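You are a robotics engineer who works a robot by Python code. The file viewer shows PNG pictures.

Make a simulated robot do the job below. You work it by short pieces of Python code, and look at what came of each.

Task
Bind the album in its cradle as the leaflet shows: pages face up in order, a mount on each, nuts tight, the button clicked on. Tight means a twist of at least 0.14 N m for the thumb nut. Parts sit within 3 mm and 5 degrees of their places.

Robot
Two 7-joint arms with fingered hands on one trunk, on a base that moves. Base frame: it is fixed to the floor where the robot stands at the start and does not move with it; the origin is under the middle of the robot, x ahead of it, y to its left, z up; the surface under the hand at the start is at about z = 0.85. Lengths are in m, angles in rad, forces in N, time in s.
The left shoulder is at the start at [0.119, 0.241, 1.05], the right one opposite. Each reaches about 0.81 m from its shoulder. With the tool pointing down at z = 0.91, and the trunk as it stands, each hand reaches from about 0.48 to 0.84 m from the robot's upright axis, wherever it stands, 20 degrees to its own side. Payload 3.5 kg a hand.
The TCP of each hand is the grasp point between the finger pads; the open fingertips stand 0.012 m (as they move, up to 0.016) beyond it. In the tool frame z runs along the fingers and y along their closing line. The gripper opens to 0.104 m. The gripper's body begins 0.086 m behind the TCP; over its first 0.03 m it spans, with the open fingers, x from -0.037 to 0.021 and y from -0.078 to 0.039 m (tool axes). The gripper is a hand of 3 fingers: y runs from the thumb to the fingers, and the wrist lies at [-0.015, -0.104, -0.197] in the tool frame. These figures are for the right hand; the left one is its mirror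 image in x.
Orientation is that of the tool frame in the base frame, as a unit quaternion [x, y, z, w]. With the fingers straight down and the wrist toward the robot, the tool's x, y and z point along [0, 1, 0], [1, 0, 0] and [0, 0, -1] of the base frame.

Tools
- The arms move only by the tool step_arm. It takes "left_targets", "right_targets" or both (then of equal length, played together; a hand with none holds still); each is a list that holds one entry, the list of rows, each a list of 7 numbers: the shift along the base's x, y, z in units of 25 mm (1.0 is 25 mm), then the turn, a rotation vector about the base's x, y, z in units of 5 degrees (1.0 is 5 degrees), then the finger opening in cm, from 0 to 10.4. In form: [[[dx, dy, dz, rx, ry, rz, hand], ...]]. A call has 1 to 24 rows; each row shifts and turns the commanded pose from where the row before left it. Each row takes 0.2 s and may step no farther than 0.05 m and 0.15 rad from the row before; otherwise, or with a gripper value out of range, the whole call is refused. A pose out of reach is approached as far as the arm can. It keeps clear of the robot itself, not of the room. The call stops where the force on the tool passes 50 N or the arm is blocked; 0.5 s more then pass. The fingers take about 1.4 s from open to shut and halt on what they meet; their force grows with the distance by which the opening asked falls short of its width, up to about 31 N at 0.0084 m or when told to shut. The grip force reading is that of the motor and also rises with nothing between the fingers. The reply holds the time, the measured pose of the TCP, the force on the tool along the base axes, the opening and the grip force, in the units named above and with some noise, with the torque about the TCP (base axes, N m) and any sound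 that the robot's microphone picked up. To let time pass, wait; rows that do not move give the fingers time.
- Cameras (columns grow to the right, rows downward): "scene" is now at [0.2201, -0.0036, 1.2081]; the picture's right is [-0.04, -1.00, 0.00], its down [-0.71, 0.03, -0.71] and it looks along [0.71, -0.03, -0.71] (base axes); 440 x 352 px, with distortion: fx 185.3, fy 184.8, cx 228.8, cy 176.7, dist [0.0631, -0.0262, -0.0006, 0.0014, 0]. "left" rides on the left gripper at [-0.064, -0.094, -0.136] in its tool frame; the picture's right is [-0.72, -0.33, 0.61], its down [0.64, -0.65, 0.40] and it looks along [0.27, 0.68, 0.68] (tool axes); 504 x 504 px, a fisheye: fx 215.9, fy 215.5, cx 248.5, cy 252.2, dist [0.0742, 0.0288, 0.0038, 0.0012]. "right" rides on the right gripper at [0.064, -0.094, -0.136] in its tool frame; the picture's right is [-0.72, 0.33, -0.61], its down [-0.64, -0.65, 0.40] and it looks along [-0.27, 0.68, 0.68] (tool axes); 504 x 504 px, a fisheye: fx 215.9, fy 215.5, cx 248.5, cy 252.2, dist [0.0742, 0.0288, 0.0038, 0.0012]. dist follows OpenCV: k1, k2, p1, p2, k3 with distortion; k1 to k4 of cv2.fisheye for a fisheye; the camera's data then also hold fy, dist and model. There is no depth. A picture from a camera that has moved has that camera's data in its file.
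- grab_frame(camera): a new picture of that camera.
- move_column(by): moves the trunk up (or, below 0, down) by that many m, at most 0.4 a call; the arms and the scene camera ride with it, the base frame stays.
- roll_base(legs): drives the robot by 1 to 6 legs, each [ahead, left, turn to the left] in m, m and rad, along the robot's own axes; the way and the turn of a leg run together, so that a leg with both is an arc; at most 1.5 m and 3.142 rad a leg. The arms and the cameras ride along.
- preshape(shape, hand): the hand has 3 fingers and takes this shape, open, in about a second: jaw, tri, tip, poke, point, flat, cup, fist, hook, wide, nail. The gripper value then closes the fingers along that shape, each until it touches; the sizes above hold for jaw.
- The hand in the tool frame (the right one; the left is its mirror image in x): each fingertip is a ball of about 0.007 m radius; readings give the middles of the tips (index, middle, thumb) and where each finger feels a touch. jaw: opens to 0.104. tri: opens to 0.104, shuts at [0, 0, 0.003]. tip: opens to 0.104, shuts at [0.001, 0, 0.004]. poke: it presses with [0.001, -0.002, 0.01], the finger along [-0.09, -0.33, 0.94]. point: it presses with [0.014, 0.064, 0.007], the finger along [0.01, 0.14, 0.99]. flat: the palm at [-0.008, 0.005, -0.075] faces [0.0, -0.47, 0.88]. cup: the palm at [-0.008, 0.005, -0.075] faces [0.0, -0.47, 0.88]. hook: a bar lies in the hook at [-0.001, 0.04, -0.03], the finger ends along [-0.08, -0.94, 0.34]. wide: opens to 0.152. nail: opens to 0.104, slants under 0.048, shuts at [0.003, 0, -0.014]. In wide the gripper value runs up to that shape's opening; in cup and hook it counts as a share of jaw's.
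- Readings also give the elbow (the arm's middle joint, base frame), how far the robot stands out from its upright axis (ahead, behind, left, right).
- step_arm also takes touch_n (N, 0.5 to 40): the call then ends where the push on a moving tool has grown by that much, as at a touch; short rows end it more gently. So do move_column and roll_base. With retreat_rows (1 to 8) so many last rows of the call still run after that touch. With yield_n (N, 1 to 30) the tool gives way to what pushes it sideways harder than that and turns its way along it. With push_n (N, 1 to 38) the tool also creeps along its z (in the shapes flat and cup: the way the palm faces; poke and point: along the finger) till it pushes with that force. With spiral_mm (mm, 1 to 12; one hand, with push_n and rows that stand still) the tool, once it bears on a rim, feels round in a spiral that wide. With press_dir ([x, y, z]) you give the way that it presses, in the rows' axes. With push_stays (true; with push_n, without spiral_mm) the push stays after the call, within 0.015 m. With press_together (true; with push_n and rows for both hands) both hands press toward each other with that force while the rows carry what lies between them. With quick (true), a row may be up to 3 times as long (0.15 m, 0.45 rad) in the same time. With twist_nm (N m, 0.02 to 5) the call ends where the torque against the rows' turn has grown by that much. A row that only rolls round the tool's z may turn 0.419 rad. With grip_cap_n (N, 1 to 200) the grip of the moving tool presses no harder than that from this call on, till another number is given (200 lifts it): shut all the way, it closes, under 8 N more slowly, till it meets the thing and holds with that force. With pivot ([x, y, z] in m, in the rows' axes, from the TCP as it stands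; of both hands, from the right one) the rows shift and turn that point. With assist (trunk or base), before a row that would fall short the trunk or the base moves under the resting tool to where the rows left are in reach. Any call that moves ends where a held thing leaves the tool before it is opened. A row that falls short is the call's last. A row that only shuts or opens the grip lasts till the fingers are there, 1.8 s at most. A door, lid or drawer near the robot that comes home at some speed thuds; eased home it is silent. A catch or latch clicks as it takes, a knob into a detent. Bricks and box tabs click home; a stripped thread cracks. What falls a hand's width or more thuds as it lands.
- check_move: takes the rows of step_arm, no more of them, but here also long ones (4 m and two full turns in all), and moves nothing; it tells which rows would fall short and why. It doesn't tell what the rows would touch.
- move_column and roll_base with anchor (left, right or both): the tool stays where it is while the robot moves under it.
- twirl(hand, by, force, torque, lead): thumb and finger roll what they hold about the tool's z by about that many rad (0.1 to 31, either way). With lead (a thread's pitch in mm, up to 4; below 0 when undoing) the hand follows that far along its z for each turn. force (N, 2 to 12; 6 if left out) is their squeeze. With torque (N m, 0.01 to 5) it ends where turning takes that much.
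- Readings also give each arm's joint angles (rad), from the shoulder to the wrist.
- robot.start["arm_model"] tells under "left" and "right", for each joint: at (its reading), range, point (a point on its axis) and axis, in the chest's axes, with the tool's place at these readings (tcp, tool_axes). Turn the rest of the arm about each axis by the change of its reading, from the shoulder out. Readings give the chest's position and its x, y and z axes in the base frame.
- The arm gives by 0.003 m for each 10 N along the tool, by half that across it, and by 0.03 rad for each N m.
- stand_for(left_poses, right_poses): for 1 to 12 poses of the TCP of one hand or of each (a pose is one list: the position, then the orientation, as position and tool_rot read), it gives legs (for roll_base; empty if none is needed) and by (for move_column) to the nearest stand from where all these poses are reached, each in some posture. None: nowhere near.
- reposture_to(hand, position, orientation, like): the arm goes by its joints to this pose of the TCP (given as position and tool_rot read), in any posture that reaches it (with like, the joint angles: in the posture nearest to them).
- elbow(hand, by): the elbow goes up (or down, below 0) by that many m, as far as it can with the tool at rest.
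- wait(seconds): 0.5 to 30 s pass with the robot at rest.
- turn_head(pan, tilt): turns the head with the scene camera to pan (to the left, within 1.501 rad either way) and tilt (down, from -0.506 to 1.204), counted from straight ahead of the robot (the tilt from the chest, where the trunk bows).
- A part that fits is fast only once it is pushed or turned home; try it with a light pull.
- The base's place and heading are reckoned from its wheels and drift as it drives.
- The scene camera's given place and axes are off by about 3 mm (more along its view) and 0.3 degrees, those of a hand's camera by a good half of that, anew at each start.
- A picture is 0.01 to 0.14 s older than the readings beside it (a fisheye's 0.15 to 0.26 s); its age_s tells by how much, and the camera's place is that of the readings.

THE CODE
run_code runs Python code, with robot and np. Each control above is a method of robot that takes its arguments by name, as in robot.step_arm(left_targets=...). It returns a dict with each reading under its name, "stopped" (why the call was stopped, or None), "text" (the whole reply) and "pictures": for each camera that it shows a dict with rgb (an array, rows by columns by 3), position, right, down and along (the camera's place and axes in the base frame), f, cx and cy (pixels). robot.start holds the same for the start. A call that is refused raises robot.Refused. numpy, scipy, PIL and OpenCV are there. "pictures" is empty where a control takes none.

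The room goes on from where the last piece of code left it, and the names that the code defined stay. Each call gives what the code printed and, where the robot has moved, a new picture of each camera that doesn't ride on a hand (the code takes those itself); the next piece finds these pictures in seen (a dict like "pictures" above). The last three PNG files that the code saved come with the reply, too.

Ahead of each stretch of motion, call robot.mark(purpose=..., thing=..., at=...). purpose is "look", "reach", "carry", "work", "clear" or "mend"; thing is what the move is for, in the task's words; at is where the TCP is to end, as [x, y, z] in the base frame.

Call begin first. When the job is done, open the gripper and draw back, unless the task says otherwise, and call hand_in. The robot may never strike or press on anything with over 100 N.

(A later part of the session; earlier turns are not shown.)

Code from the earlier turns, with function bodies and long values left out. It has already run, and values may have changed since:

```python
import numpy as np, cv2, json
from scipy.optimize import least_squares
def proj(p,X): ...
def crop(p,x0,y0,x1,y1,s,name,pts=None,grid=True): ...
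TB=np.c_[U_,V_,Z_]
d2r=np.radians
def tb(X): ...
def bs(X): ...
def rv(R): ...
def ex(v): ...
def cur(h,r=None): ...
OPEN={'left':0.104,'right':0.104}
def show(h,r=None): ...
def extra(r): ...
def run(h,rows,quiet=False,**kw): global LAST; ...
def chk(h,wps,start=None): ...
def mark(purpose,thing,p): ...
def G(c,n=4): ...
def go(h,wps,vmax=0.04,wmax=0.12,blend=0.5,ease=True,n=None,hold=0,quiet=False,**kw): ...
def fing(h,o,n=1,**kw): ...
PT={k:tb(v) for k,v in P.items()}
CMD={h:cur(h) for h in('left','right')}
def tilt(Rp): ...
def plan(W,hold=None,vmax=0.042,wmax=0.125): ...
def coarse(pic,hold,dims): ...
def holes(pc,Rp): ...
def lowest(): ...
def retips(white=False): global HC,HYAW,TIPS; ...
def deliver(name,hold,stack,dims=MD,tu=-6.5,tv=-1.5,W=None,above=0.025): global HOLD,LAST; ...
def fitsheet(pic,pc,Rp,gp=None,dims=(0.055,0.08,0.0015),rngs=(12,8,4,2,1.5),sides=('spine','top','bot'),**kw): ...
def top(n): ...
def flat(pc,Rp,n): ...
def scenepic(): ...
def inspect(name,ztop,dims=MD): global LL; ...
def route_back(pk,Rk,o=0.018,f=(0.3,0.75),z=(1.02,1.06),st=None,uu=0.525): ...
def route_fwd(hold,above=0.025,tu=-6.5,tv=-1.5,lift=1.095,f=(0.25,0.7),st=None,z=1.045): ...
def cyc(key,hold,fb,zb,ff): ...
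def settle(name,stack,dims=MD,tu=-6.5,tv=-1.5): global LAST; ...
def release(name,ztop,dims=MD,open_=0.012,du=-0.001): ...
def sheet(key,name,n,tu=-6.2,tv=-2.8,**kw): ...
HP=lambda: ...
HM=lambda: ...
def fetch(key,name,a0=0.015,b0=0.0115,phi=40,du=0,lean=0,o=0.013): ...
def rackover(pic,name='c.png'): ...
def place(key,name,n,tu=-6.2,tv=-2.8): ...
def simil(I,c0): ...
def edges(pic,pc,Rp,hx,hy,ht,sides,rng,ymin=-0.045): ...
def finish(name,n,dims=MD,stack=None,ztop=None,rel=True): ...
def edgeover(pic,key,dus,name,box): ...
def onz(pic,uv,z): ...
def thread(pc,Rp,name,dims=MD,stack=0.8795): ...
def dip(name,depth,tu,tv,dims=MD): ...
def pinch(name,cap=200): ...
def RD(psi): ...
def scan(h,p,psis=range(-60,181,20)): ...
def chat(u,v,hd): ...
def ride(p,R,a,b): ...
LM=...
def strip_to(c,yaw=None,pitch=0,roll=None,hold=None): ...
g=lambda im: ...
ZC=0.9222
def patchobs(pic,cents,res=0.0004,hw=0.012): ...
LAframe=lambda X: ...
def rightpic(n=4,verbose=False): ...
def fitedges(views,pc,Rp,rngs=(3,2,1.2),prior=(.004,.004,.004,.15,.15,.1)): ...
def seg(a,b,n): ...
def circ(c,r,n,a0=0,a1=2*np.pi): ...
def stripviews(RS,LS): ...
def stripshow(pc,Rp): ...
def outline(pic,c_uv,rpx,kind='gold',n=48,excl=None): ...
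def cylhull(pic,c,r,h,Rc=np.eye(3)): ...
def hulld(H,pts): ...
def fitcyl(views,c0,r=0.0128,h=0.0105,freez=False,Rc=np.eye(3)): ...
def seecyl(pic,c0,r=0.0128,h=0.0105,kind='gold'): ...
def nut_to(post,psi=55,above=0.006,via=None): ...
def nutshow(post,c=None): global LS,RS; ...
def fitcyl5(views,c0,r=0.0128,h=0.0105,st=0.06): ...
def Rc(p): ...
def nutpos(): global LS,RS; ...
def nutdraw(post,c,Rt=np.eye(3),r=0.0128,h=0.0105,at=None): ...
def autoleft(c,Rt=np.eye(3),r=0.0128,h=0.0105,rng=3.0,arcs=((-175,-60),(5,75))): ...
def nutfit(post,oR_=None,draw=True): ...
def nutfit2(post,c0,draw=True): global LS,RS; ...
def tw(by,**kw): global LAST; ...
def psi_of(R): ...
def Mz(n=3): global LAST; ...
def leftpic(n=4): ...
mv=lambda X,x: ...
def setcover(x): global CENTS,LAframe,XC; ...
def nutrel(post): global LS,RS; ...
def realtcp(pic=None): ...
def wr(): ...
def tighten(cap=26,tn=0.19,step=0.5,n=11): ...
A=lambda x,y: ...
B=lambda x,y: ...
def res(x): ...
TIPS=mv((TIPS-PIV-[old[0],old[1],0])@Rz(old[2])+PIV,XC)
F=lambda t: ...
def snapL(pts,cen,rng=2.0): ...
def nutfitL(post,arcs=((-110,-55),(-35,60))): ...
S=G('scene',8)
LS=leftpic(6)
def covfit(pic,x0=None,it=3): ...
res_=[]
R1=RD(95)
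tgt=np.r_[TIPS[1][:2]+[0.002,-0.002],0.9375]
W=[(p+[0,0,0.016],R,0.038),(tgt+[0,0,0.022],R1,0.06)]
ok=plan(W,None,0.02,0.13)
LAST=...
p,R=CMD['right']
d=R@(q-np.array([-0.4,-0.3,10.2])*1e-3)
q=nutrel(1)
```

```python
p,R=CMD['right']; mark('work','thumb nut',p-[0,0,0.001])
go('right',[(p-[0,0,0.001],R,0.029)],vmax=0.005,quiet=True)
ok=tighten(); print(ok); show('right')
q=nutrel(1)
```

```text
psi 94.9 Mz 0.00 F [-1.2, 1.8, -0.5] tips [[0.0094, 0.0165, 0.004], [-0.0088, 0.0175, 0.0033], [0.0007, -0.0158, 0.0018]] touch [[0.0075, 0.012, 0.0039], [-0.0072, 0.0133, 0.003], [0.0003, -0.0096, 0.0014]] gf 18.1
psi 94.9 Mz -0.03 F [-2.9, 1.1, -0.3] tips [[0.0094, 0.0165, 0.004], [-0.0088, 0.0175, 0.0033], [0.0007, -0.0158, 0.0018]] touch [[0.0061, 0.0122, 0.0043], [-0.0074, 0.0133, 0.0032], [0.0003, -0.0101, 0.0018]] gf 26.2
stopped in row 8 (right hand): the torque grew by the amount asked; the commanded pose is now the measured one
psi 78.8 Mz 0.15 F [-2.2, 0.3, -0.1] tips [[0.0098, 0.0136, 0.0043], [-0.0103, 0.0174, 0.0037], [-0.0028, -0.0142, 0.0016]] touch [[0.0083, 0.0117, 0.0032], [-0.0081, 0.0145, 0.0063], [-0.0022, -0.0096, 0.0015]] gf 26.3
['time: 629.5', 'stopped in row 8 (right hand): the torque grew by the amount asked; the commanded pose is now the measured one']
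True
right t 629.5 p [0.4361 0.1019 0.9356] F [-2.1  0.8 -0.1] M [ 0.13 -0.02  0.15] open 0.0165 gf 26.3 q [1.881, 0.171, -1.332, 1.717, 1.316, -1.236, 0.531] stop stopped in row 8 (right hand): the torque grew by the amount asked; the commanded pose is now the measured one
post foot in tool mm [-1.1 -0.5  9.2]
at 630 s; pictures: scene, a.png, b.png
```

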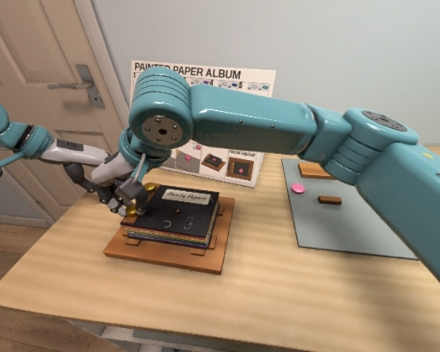

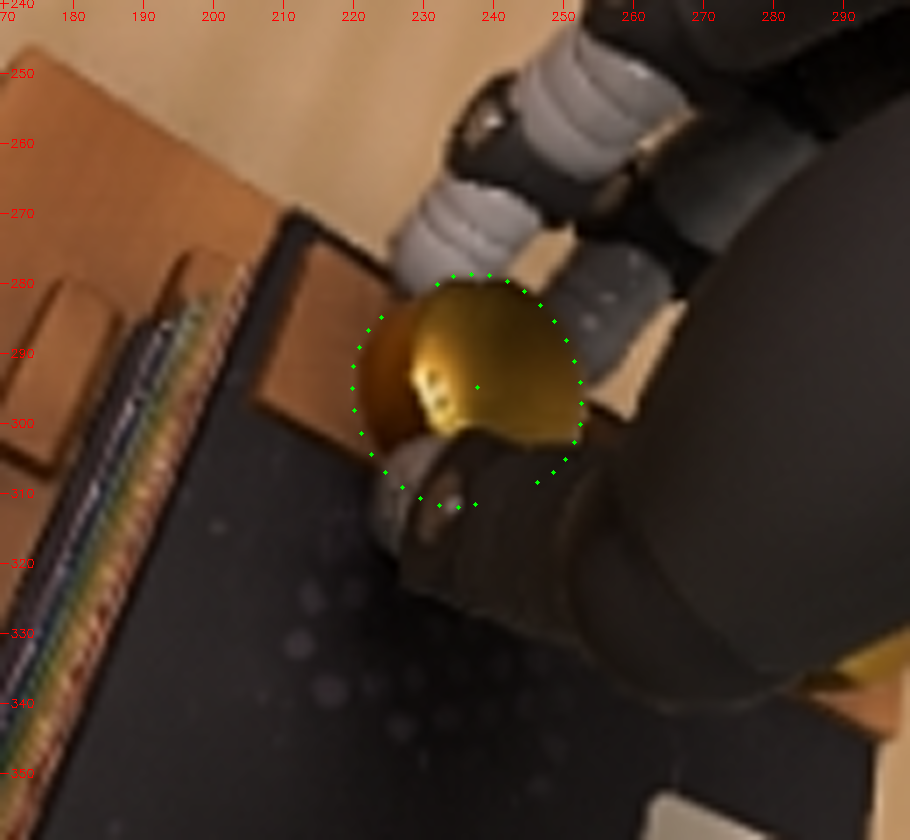

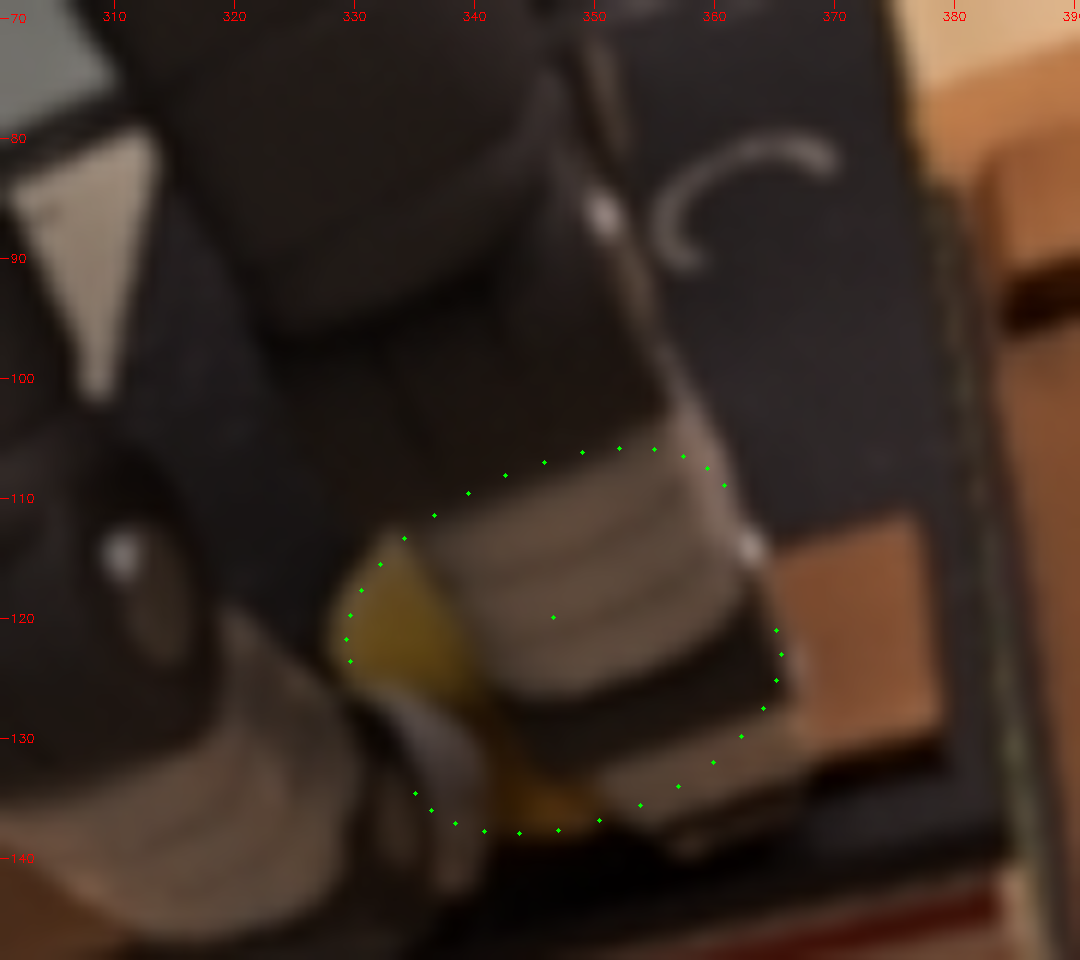

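```python
p,R=cur('right'); piv=(TB@R@[0,-0.004,0]).tolist()
run('right',[[0,0,0,0,0,-0.3,0]]*6,quiet=True,twist_nm=0.08,pivot=piv); print(LAST['stopped']); print(wr()); CMD['right']=cur('right')
print([l for l in LAST['text'].split('\n') if not l.startswith(('left','right','chest','head','trunk','robot x','stands'))])
ms=[]
for i in range(5):
    g=robot.grab_frame(camera='right'); 
    if 'right_moment' in g: ms.append(g['right_moment'])
print(ms); q=nutrel(1)
```

```text
stopped in row 3 (right hand): the torque grew by the amount asked; the commanded pose is now the measured one
psi 77.4 Mz 0.19 F [-2.3, -0.3, 0.0] tips [[0.0077, 0.0151, 0.004], [-0.0103, 0.0174, 0.0037], [-0.0028, -0.0142, 0.0016]] touch [[0.0067, 0.0122, 0.003], [-0.0078, 0.0134, 0.0058], [-0.0023, -0.0095, 0.001]] gf 25.6
['time: 630.5', 'stopped in row 3 (right hand): the torque grew by the amount asked; the commanded pose is now the measured one']
[]
post foot in tool mm [-1.7 -0.8  9.5]
at 631 s; pictures: scene, a.png, b.png
```

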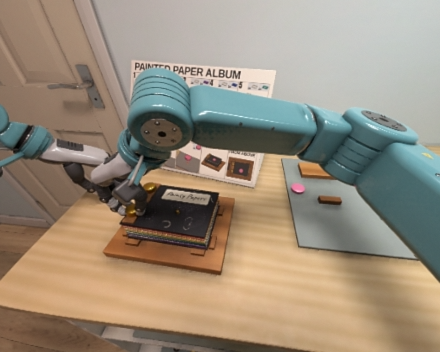

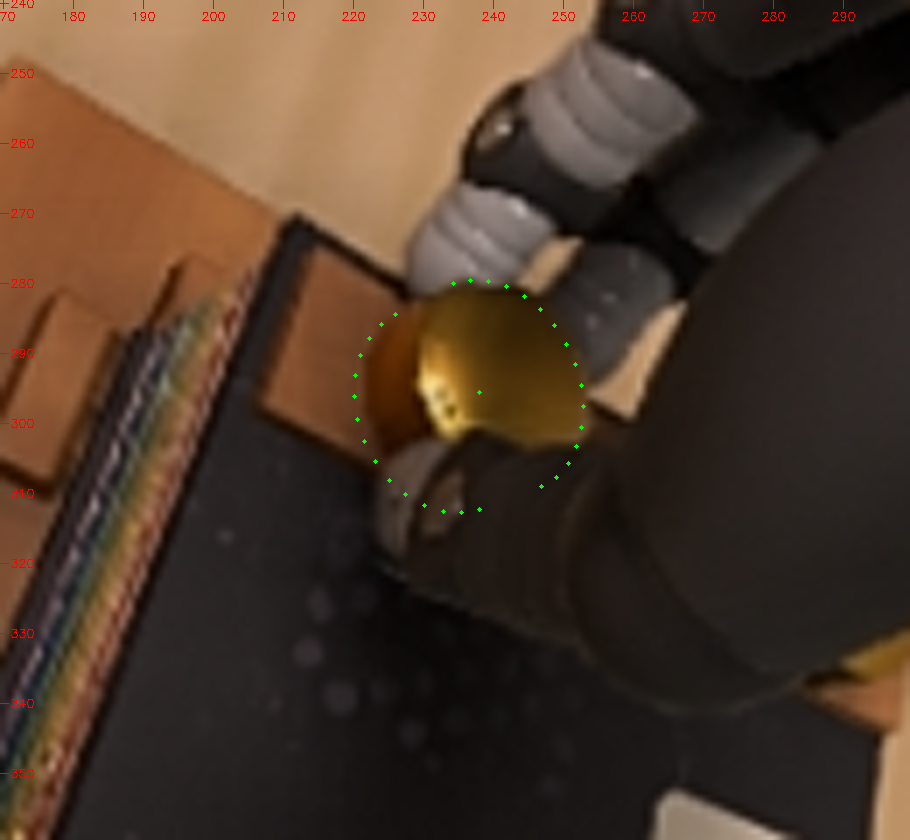

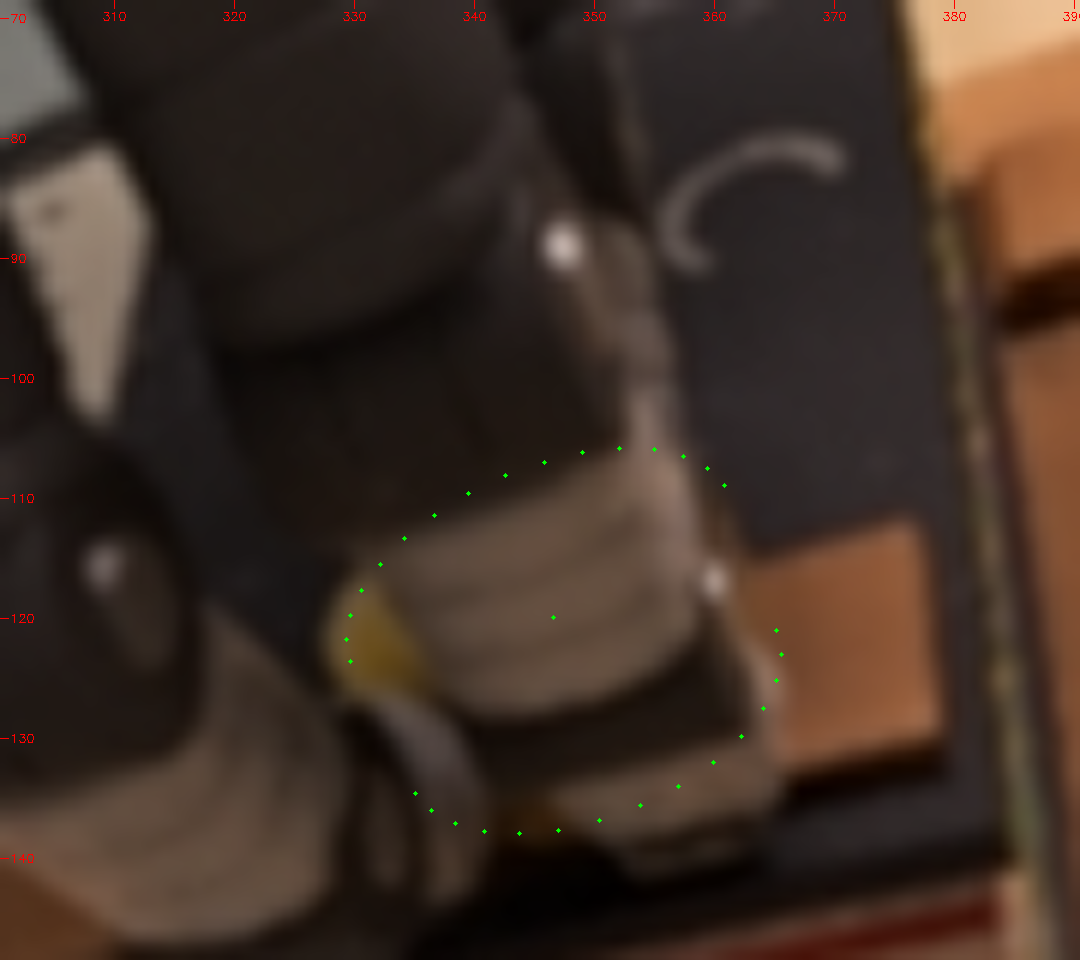

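```python
print({k:np.round(v,4).tolist() for k,v in PT.items()} if isinstance(PT,dict) else PT)
print(LM['stud_top'])
BT=np.array([0.6065,-0.250,0.8594])
p,R=CMD['right']
for ps in (0,15,30,45):
    R1=RD(ps); w=rv(R1@R.T); F=lambda t: ex(t*w)@R
    W=[(p+[0,0,0.022],R,0.04),([0.49,-0.02,0.975],F(0.4),0.05),(BT+[-0.01,0.02,0.07],F(0.95),0.06),(BT+[0,0,0.045],R1,0.06),(BT+[0,0,0.012],R1,0.046)]
    print(ps,plan(W,None,0.04,0.12))
L=G('left',6); crop(L,150,90,280,230,8,'a.png'); crop(L,255,70,305,110,16,'b.png')
```

```text
{'black_bl': [0.7399, -0.4385, 0.8598], 'black_tl': [0.7391, -0.4385, 0.9734], 'black_tr': [0.7385, -0.6005, 0.9731], 'blue_bl': [0.4593, -0.4399, 0.8585], 'blue_tl': [0.4596, -0.4397, 0.9684], 'button': [0.6061, -0.2498, 0.8668], 'cov_fl': [0.7463, -0.2381, 0.8774], 'cov_fl6': [0.5254, 0.064, 0.8796], 'cov_fl9': [0.5103, 0.123, 0.8771], 'cov_fr': [0.7448, -0.4002, 0.8773], 'cov_fr9': [0.5098, -0.0402, 0.8763], 'cov_nl': [0.6326, -0.2384, 0.8778], 'cov_nl6': [0.4128, 0.0608, 0.8763], 'cov_nl9': [0.3977, 0.1236, 0.8762], 'cov_nr': [0.633, -0.4009, 0.8771], 'cov_nr6': [0.4172, -0.1023, 0.888], 'cov_nr9': [0.397, -0.0402, 0.8757], 'cr_fl': [0.5419, 0.1549, 0.8733], 'cr_fr': [0.5421, -0.0733, 0.8719], 'cr_nl': [0.3643, 0.1553, 0.8712], 'cr_nr': [0.3642, -0.0731, 0.8704], 'green_bl': [0.7008, -0.441, 0.8586], 'green_tl': [0.6995, -0.4392, 0.9698], 'green_tr': [0.7005, -0.6018, 0.9671], 'mat_fl': [0.7607, -0.2254, 0.857], 'mat_nl': [0.4404, -0.2255, 0.8546], 'nutA': [0.5626, -0.3627, 0.867], 'nutB': [0.4904, -0.3087, 0.8664], 'orange_bl': [0.6195, -0.4406, 0.8588], 'orange_tl': [0.6199, -0.4398, 0.9688], 'orange_tr': [0.6187, -0.5994, 0.9687], 'pf_base': [0.7216, -0.2529, 0.8786], 'pf_base6': [0.5015, 0.0487, 0.8811], 'pf_base9': [0.4862, 0.1088, 0.8765],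 'pf_top': [0.7217, -0.2526, 0.9346], 'pf_top6': [0.5012, 0.0527, 0.9364], 'pf_top9': [0.4862, 0.1086, 0.9343], 'pn_base': [0.6579, -0.2529, 0.8782], 'pn_base6': [0.4381, 0.0469, 0.8785], 'pn_base9': [0.422, 0.1091, 0.8765], 'pn_top': [0.6582, -0.2531, 0.9349], 'pn_top6': [0.4371, 0.0508, 0.9349], 'pn_top9': [0.4225, 0.1086, 0.9341], 'purple_bl': [0.6595, -0.4402, 0.8599], 'purple_tl': [0.6598, -0.4401, 0.9692], 'purple_tr': [0.6593, -0.6, 0.9686], 'red_bl': [0.539, -0.4396, 0.8594], 'red_tl': [0.5399, -0.4401, 0.9679], 'red_tr': [0.5385, -0.5982, 0.9696], 'sh_f': [0.5475, -0.2404, 0.8635], 'sh_n': [0.4835, -0.245, 0.8635], 'teal_bl': [0.5793, -0.4401, 0.8593], 'teal_tl': [0.5792, -0.4396, 0.969], 'teal_tr': [0.5795, -0.5994, 0.9681], 'yellow_bl': [0.4994, -0.4401, 0.8583], 'yellow_tl': [0.5, -0.4395, 0.9681], 'yellow_tr': [0.5008, -0.6031, 0.9664]}
[0.4471 0.021  0.929 ]
15 rows {'hand-leaf': (0.05, 11), 'hand-rack': (0.945, 1), 'hand-table': (-0.027, 15)} 
 arm {'leaf': (0.229, 15), 'rack': (1.0, 0), 'table': (0.192, 15)}
every row is in reach
right fingertips at the last pose, as now bent (base frame): [[0.654, -0.09, 0.868], [0.661, -0.108, 0.868], [0.629, -0.107, 0.87]]
0 True
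14 rows {'hand-leaf': (0.051, 10), 'hand-rack': (0.945, 1), 'hand-table': (-0.027, 14)} 
 arm {'leaf': (0.235, 0), 'rack': (1.0, 0), 'table': (0.188, 14)}
every row is in reach
right fingertips at the last pose, as now bent (base frame): [[0.651, -0.087, 0.868], [0.661, -0.103, 0.868], [0.63, -0.111, 0.87]]
15 True
14 rows {'hand-leaf': (0.049, 10), 'hand-rack': (0.945, 1), 'hand-table': (-0.027, 14)} 
 arm {'leaf': (0.235, 0), 'rack': (1.0, 0), 'table': (0.184, 14)}
every row is in reach
right fingertips at the last pose, as now bent (base frame): [[0.647, -0.085, 0.868], [0.661, -0.098, 0.868], [0.633, -0.113, 0.87]]
30 True
14 rows {'hand-leaf': (0.049, 10), 'hand-rack': (0.945, 1), 'hand-table': (-0.027, 14)} 
 arm {'leaf': (0.235, 0), 'rack': (1.0, 0), 'table': (0.181, 14)}
every row is in reach
right fingertips at the last pose, as now bent (base frame): [[0.642, -0.085, 0.868], [0.659, -0.093, 0.868], [0.636, -0.115, 0.87]]
45 True
at 631 s; pictures: scene, a.png, b.png
```

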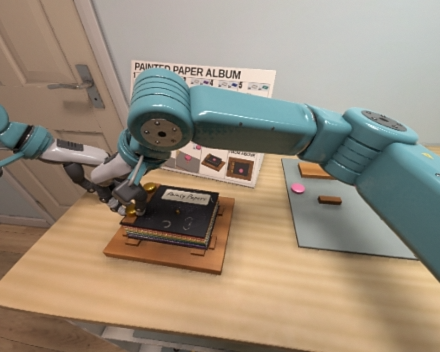

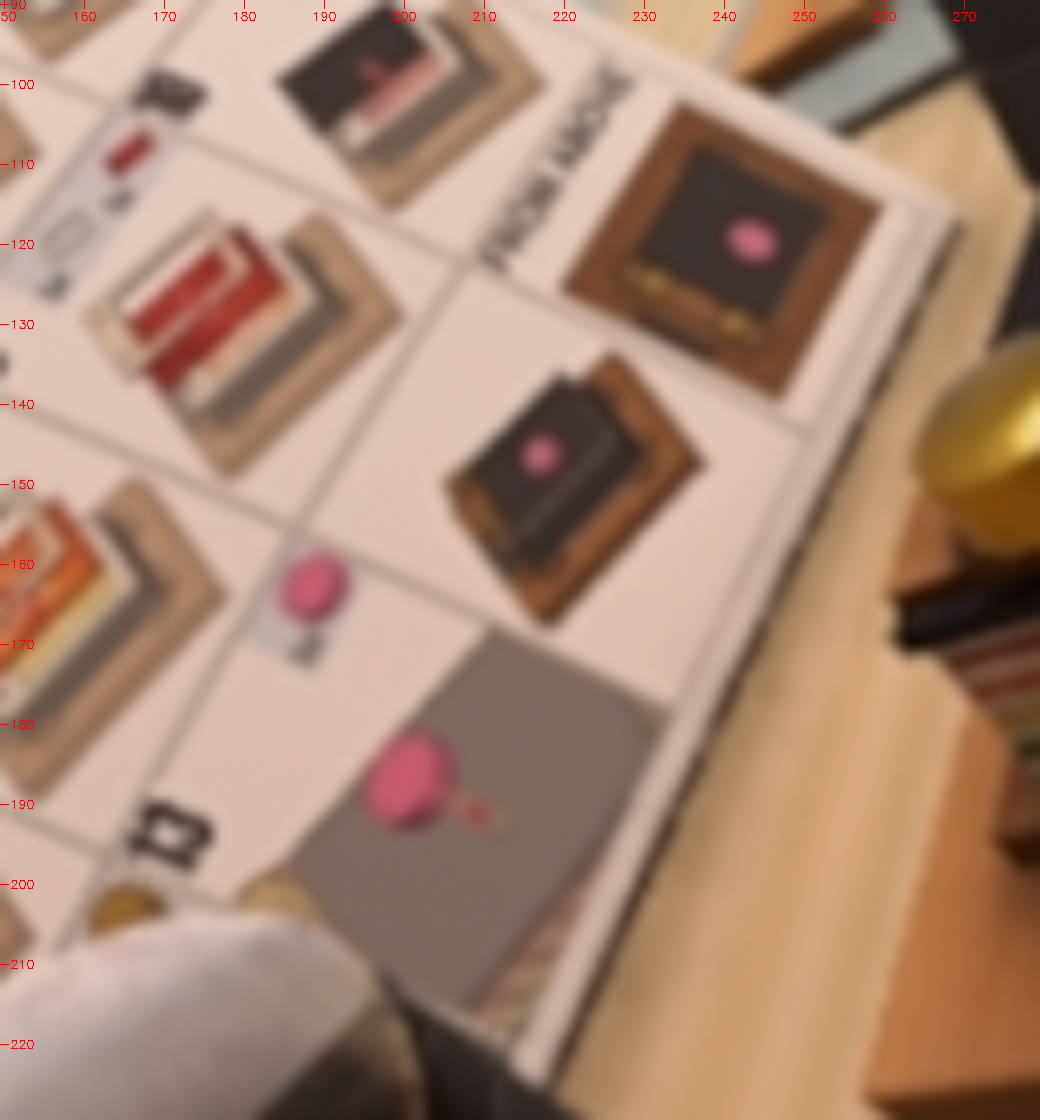

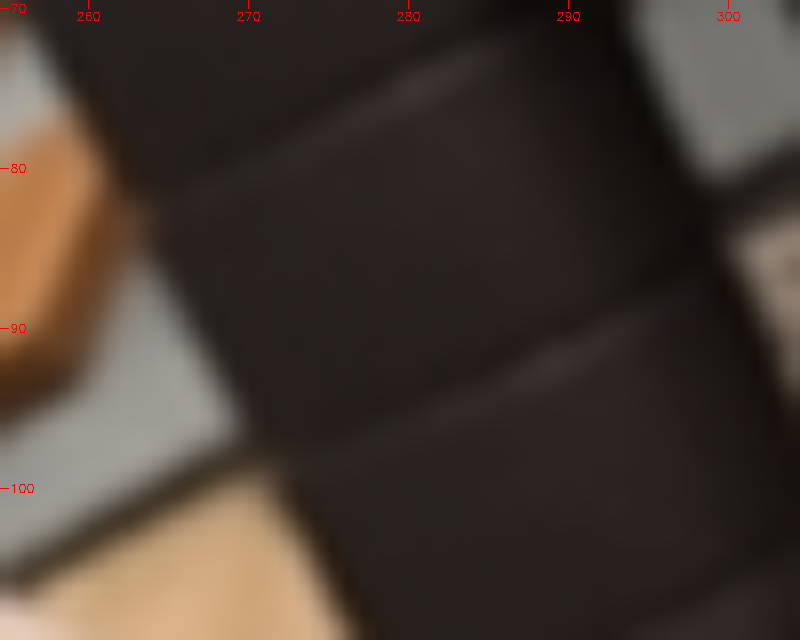

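```python
p,R=CMD['right']; mark('clear','thumb nut',p+[0,0,0.022])
fing('right',0.038,1,quiet=True); print(wr()); CMD['right']=(p,R)
if not LAST.get('right_touch'):
    R1=RD(45); w=rv(R1@R.T); F=lambda t: ex(t*w)@R
    W=[(p+[0,0,0.024],R,0.04),([0.48,-0.02,0.975],F(0.4),0.05),(BT+[-0.025,0.02,0.075],F(0.95),0.06),(BT+[0,0,0.042],R1,0.06)]
    if plan(W,None,0.04,0.12):
        mark('reach','button',BT+[0,0,0.012])
        go('right',W,vmax=0.04,wmax=0.12,quiet=True); extra(LAST); show('right')
RS=G('right',6); S=G('scene',6); LS=leftpic(6)
x,y=proj(RS,bs((BT+[0,0,0.004])[None]))[0].astype(int)
crop(RS,x-60,y-60,x+60,y+60,8,'a.png',cylhull(RS,BT,0.0175,0.009)[::3,0]); crop(LS,250,60,460,250,5,'b.png')
```

```text
psi 77.1 Mz -0.03 F [0.4, 0.2, -0.2] tips [[0.0089, 0.0273, 0.0043], [-0.0095, 0.0259, 0.0042], [0.0, -0.0264, 0.0034]] touch None gf 0.0
13 rows {'hand-leaf': (0.061, 10), 'hand-rack': (0.945, 1), 'hand-table': (0.003, 13)} 
 arm {'leaf': (0.235, 0), 'rack': (1.0, 0), 'table': (0.189, 13)}
every row is in reach
right fingertips at the last pose, as now bent (base frame): [[0.649, -0.074, 0.896], [0.663, -0.084, 0.896], [0.628, -0.124, 0.897]]
  > right joints allow a turn about the tool's z of: [2.967, -3.142]
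right t 634.9 p [ 0.6046 -0.2503  0.9023] F [ 1.  -0.1 -0.1] M [-0.02 -0.03  0.  ] open 0.0606 gf 0.1 q [1.653, 1.241, -1.175, 2.051, 1.382, -1.18, 0.379] stop None
at 635 s; pictures: scene, a.png, b.png
```

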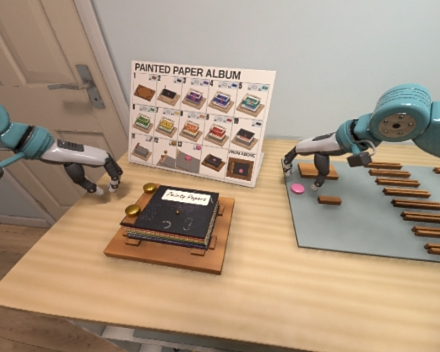

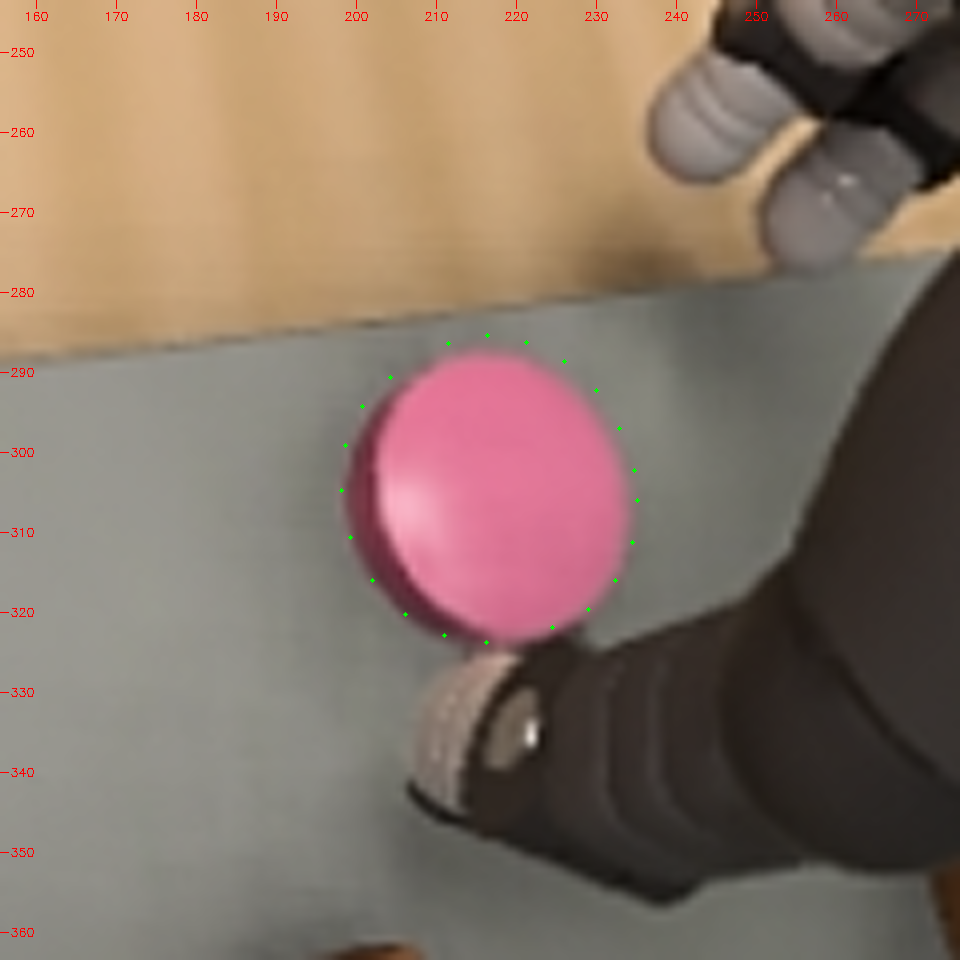

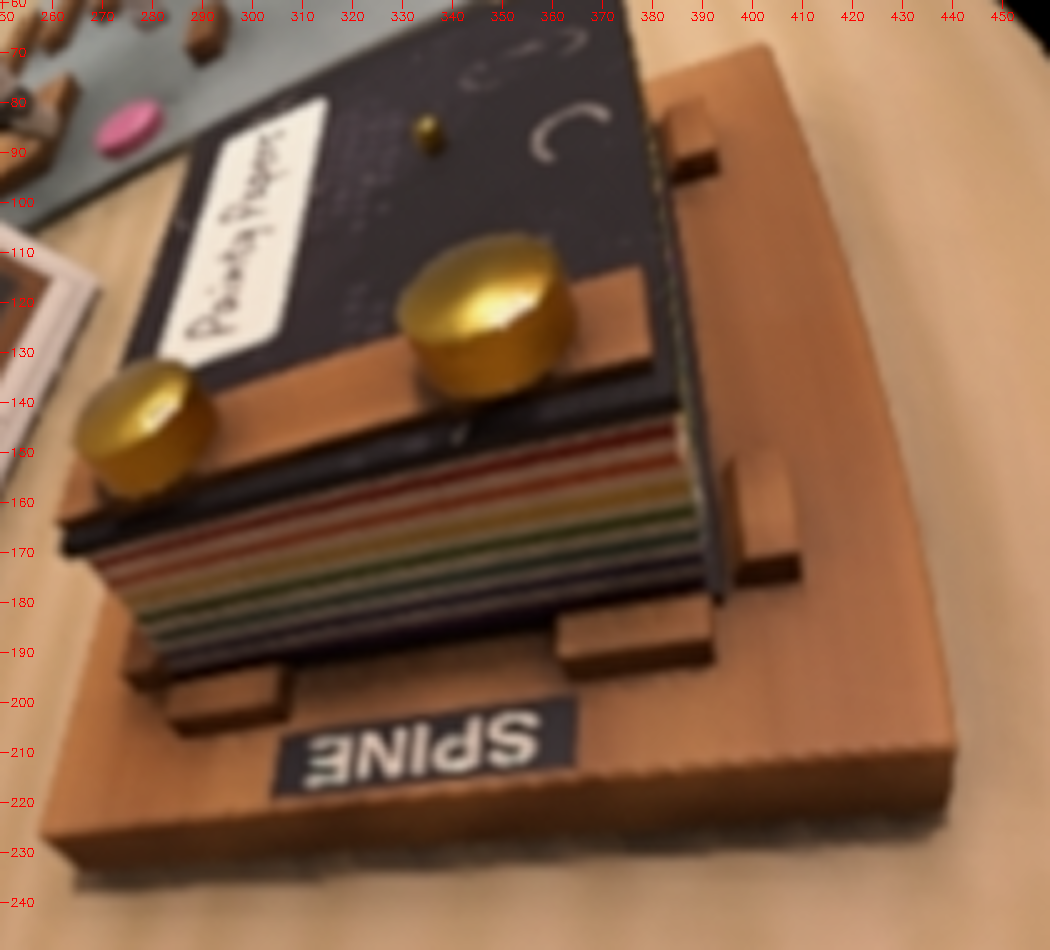

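```python
oB=seecyl(RS,BT,0.017,0.008,'pink'); print(len(oB))
def fitrh(views,c0,r0,h0):
    f=lambda x: np.concatenate([hulld(cylhull(p,np.array([x[0],x[1],c0[2]]),x[2],x[3]),o) for p,o in views])
    s=least_squares(f,[c0[0],c0[1],r0,h0],x_scale=1e-3,loss='soft_l1',f_scale=0.4,jac=lambda x: np.array([(f(x+1e-4*e)-f(x-1e-4*e))/2e-4 for e in np.eye(4)]).T); return s.x,np.median(np.abs(s.fun))
x,md=fitrh([(RS,oB)],BT,0.017,0.008); print(x,md)
cB=np.r_[x[:2],BT[2]]
a=np.linspace(0,2*np.pi,30,endpoint=False); ring=lambda c,r,z: c+np.c_[r*np.cos(a),r*np.sin(a),0*a+z]
crop(RS,190,280,245,332,18,'a.png',np.vstack([proj(RS,bs(ring(cB,x[2],0))),proj(RS,bs(ring(cB,x[2],x[3])))]))
crop(LS,262,72,290,98,30,'b.png',cylhull(LS,cB,x[2],x[3])[::3,0])
xs,n,r=covfit(S); print(xs[:2]*1e3,np.degrees(xs[2]),n,r)
st=LM['stud_top']; crop(LS,322,74,348,100,30,'c.png',proj(LS,bs(np.array([st,np.r_[st[:2],ZC]]))))
```

```text
25
[ 0.6081 -0.2513  0.0184  0.0032] 0.2623671359221691
[12.6418 -9.512 ] -4.624671439919972 7 [ 0.1  0.2  0.1 -0.2 -0.1 -0.3  0.   0.3 -0.2  0.3  0.1  0.  -0.  -0.4]
at 635 s; pictures: a.png, b.png, c.png
```

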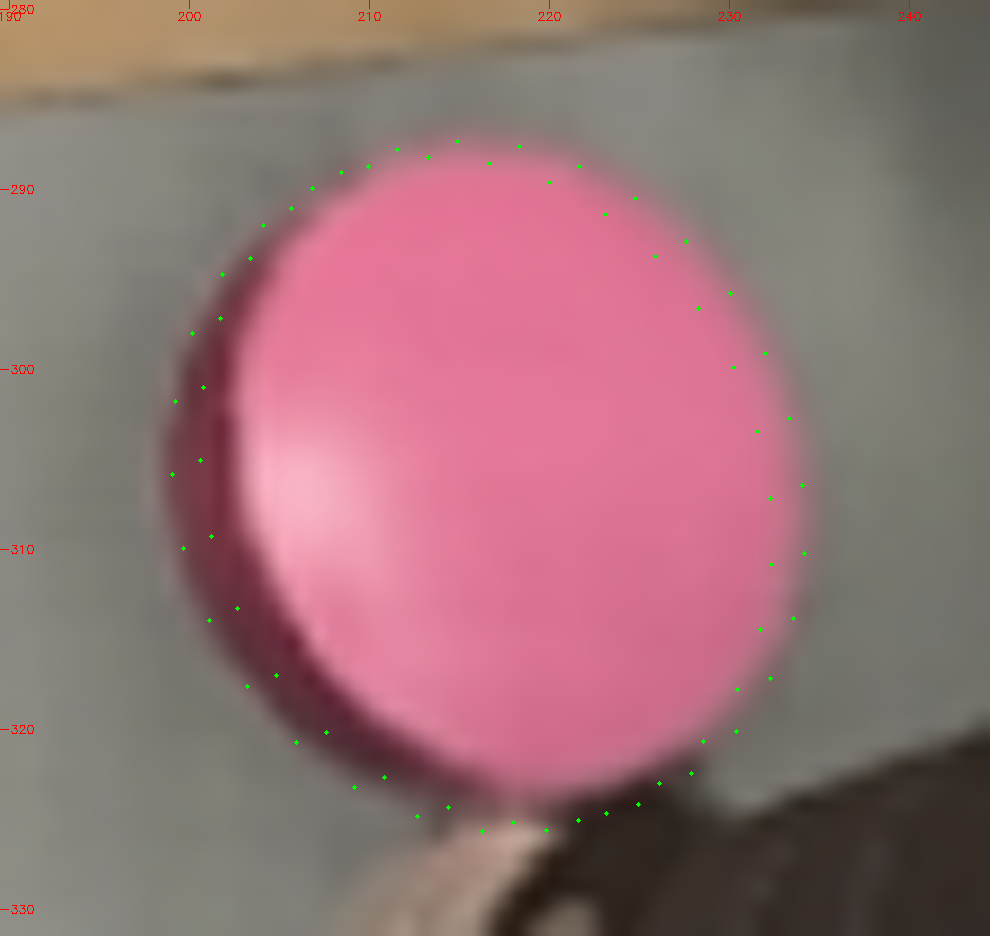

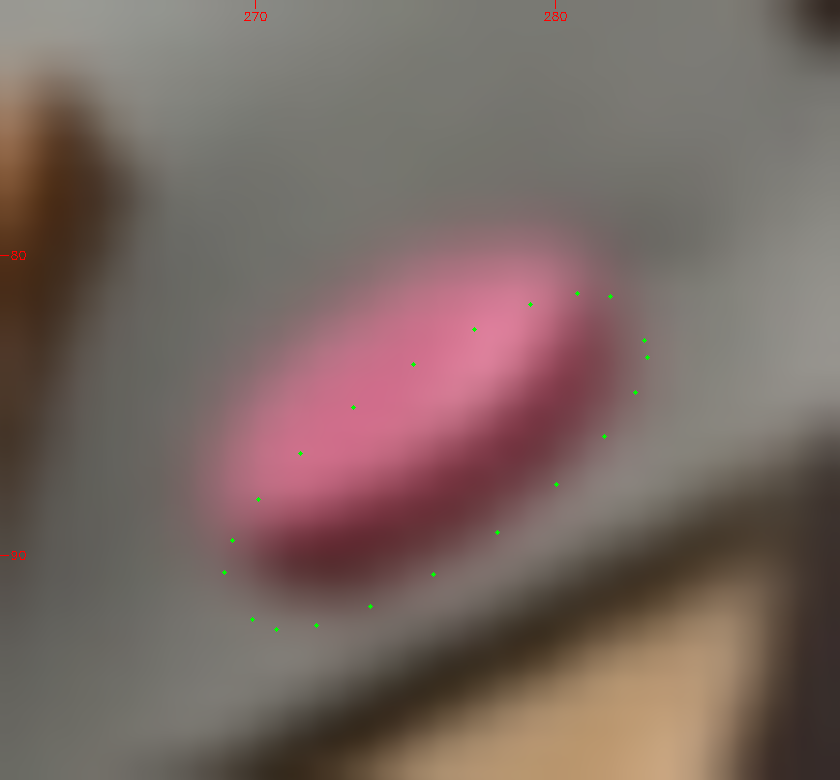

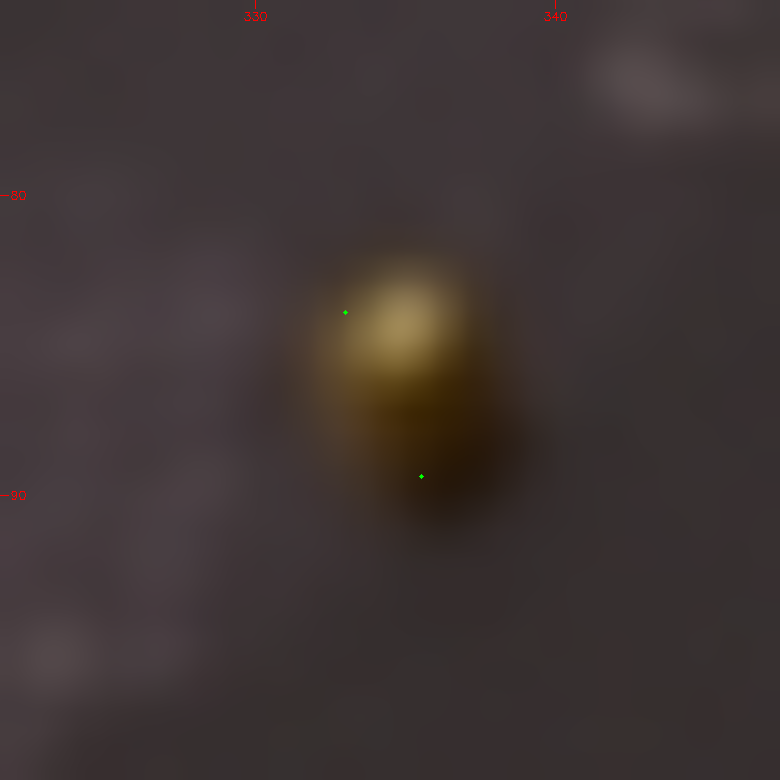

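```python
best_=min([(fitcyl([(RS,oB)],BT,r=r,h=0.008)[1],r) for r in (0.016,0.0165,0.017,0.0175,0.018)]); print(best_)
RB=best_[1]; cB=fitcyl([(RS,oB)],BT,r=RB,h=0.008)[0]; pr,Rr=realtcp(); q=Rr.T@(cB-pr); print(cB,'in tool',q*1e3)
p,R=CMD['right']; d=R@(q-np.array([0,0,0.019]))
go('right',[(p+[d[0],d[1],0.5*d[2]],R,0.052),(p+d,R,0.046)],vmax=0.012,quiet=True); show('right')
RS=G('right',6); oB=seecyl(RS,cB,RB,0.008,'pink'); cB,md,n=fitcyl([(RS,oB)],cB,r=RB,h=0.008); pr,Rr=realtcp(); q=Rr.T@(cB-pr); print(cB,md,n,'in tool',q*1e3); print(wr())
crop(RS,175,245,295,355,8,'a.png',cylhull(RS,cB,RB,0.008)[::3,0])
```

```text
(0.25, 0.0165)
[ 0.6061 -0.2514  0.8594] in tool [-2.7507 -1.2619 40.6057]
right t 636.2 p [ 0.6079 -0.2543  0.88  ] F [-0.8  0.5  0. ] M [ 0.03 -0.02 -0.01] open 0.0418 gf 0.1 q [1.669, 1.262, -1.258, 2.056, 1.358, -1.11, 0.38] stop None
[ 0.607  -0.2499  0.8594] 0.34 23 in tool [ 1.9982  0.3074 19.4059]
psi 44.3 Mz -0.01 F [-0.9, 0.3, 0.0] tips [[0.0082, 0.0289, 0.004], [-0.0083, 0.029, 0.0043], [0.0005, -0.0268, 0.0032]] touch None gf 0.1
at 636 s; pictures: scene, a.png
```

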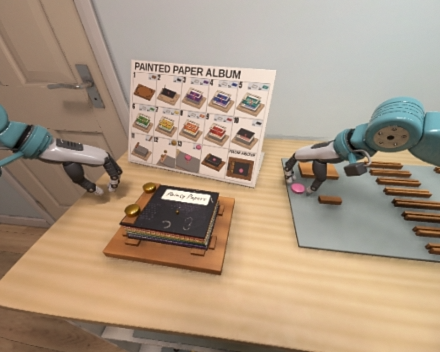

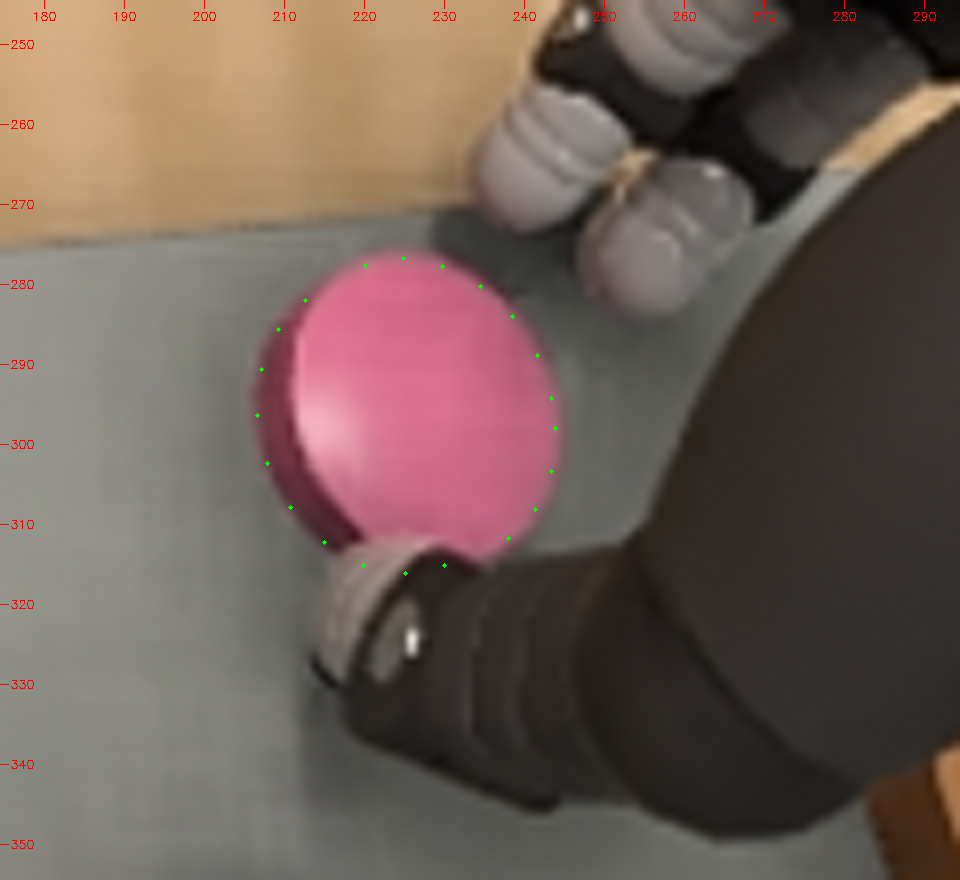

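```python
p,R=CMD['right']; d=R@np.array([0.0014,-0.0003,0.005])
go('right',[(p+d,R,0.046)],vmax=0.006,quiet=True)
for k in range(3):
    fing('right',0.046,3,quiet=True,push_n=2); print(wr(),cur('right')[0])
    if LAST['right_contact_force'][2]>1.0: break
CMD['right']=cur('right')
RS=G('right',6); oB=seecyl(RS,cB,RB,0.008,'pink'); cB,md,n=fitcyl([(RS,oB)],cB,r=RB,h=0.008); pr,Rr=realtcp(); q=Rr.T@(cB-pr); print(cB,md,n,'in tool',q*1e3)
crop(RS,175,245,295,355,8,'a.png',cylhull(RS,cB,RB,0.008)[::3,0])
if LAST['right_contact_force'][2]>1.0 and abs(q[0])<0.003 and abs(q[1])<0.0035:
    fing('right',0.0,2,quiet=True,push_n=1.5,grip_cap_n=12); print(wr()); show('right'); CMD['right']=cur('right')
    RS=G('right',6); crop(RS,175,245,295,355,8,'b.png')
```

```text
psi 44.3 Mz -0.01 F [-0.8, 0.4, -0.6] tips [[0.0088, 0.03, 0.0042], [-0.0087, 0.0307, 0.0041], [-0.0011, -0.0314, 0.0025]] touch None gf 0.1 [ 0.607  -0.2522  0.8724]
psi 44.3 Mz -0.01 F [0.4, 0.1, 1.5] tips [[0.0088, 0.03, 0.0042], [-0.0087, 0.0307, 0.0041], [-0.0011, -0.0314, 0.0025]] touch [None, [-0.0132, 0.0294, 0.0119], None] gf 0.0 [ 0.6064 -0.2524  0.8707]
[ 0.607  -0.2503  0.8594] 0.27 20 in tool [ 0.6081  1.301  10.975 ]
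psi 44.3 Mz -0.04 F [-0.2, 0.0, 1.5] tips [[0.0079, 0.0201, 0.0037], [-0.0091, 0.0201, 0.0037], [0.0002, -0.0215, 0.0028]] touch [[0.0065, 0.0174, 0.005], [-0.0075, 0.0149, 0.0033], [0.0006, -0.0172, 0.0028]] gf 11.8
right t 640.5 p [ 0.6062 -0.2523  0.8703] F [-0.2  0.   1.5] M [-0.02 -0.01 -0.04] open 0.0281 gf 11.8 q [1.646, 1.264, -1.267, 2.063, 1.335, -1.089, 0.389] stop None
at 640 s; pictures: scene, a.png, b.png
```

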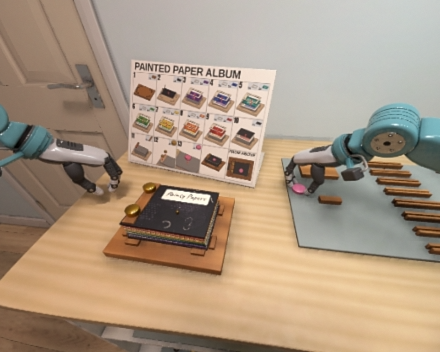

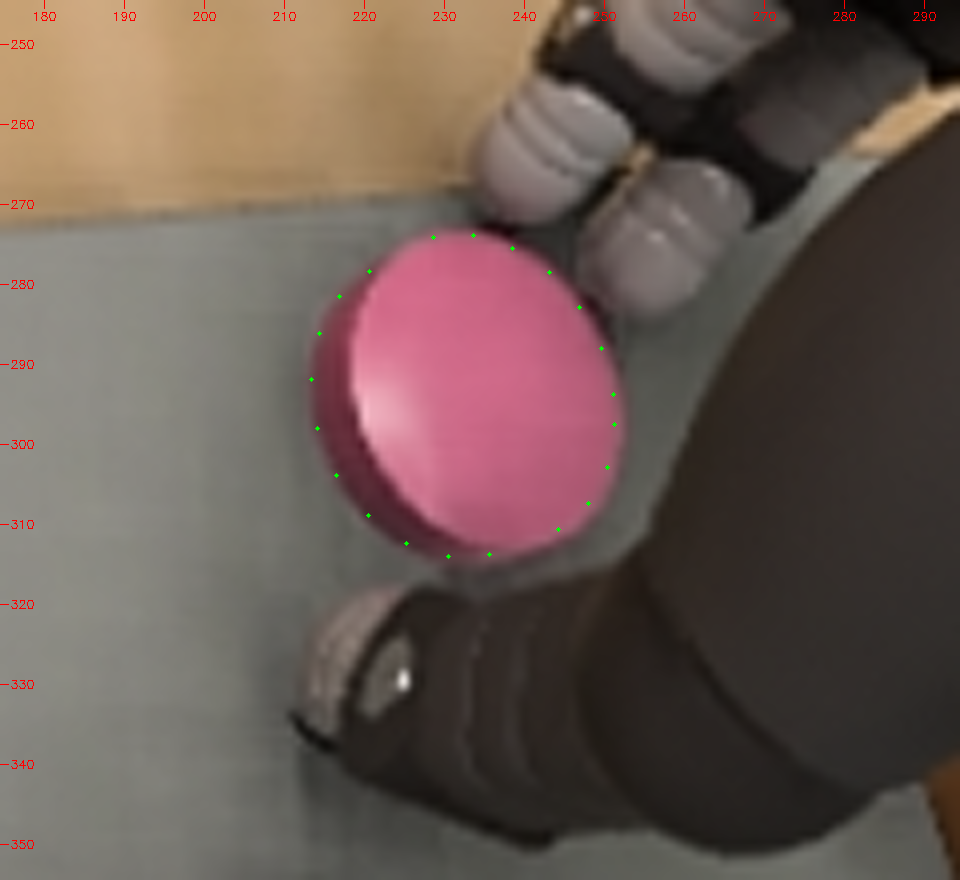

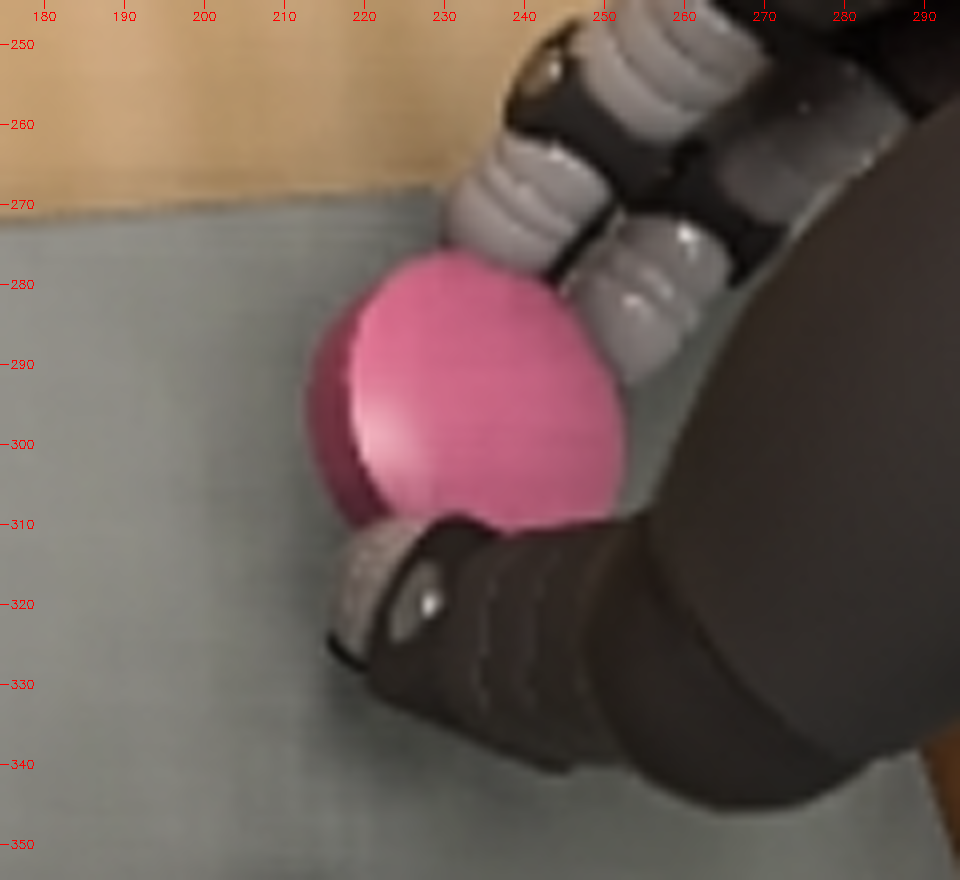

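```python
p,R=CMD['right']; mark('carry','button',LM['stud_top']+[0,0,0.012])
go('right',[(p+[0,0,0.02],R,0)],vmax=0.008,quiet=True); show('right'); print(wr())
RS2=G('right',6); crop(RS2,175,245,295,355,8,'a.png')
d=np.abs(RS2['rgbf'][270:312,208:256].astype(float)-RS['rgbf'][270:312,208:256]).mean(); print(d)
```

```text
right t 641.8 p [ 0.6065 -0.2522  0.8919] F [-0.9 -0.3 -0.5] M [-0.03  0.01  0.02] open 0.0277 gf 12.3 q [1.681, 1.257, -1.236, 2.054, 1.377, -1.14, 0.379] stop None
psi 44.3 Mz 0.02 F [-0.8, -0.5, -0.5] tips [[0.0079, 0.0201, 0.0037], [-0.009, 0.0193, 0.0041], [0.0002, -0.0215, 0.0028]] touch [[0.0072, 0.0156, 0.0036], [-0.0064, 0.0154, 0.0034], [0.001, -0.0168, 0.0028]] gf 12.3
8.323440255731922
at 642 s; pictures: scene, a.png
```

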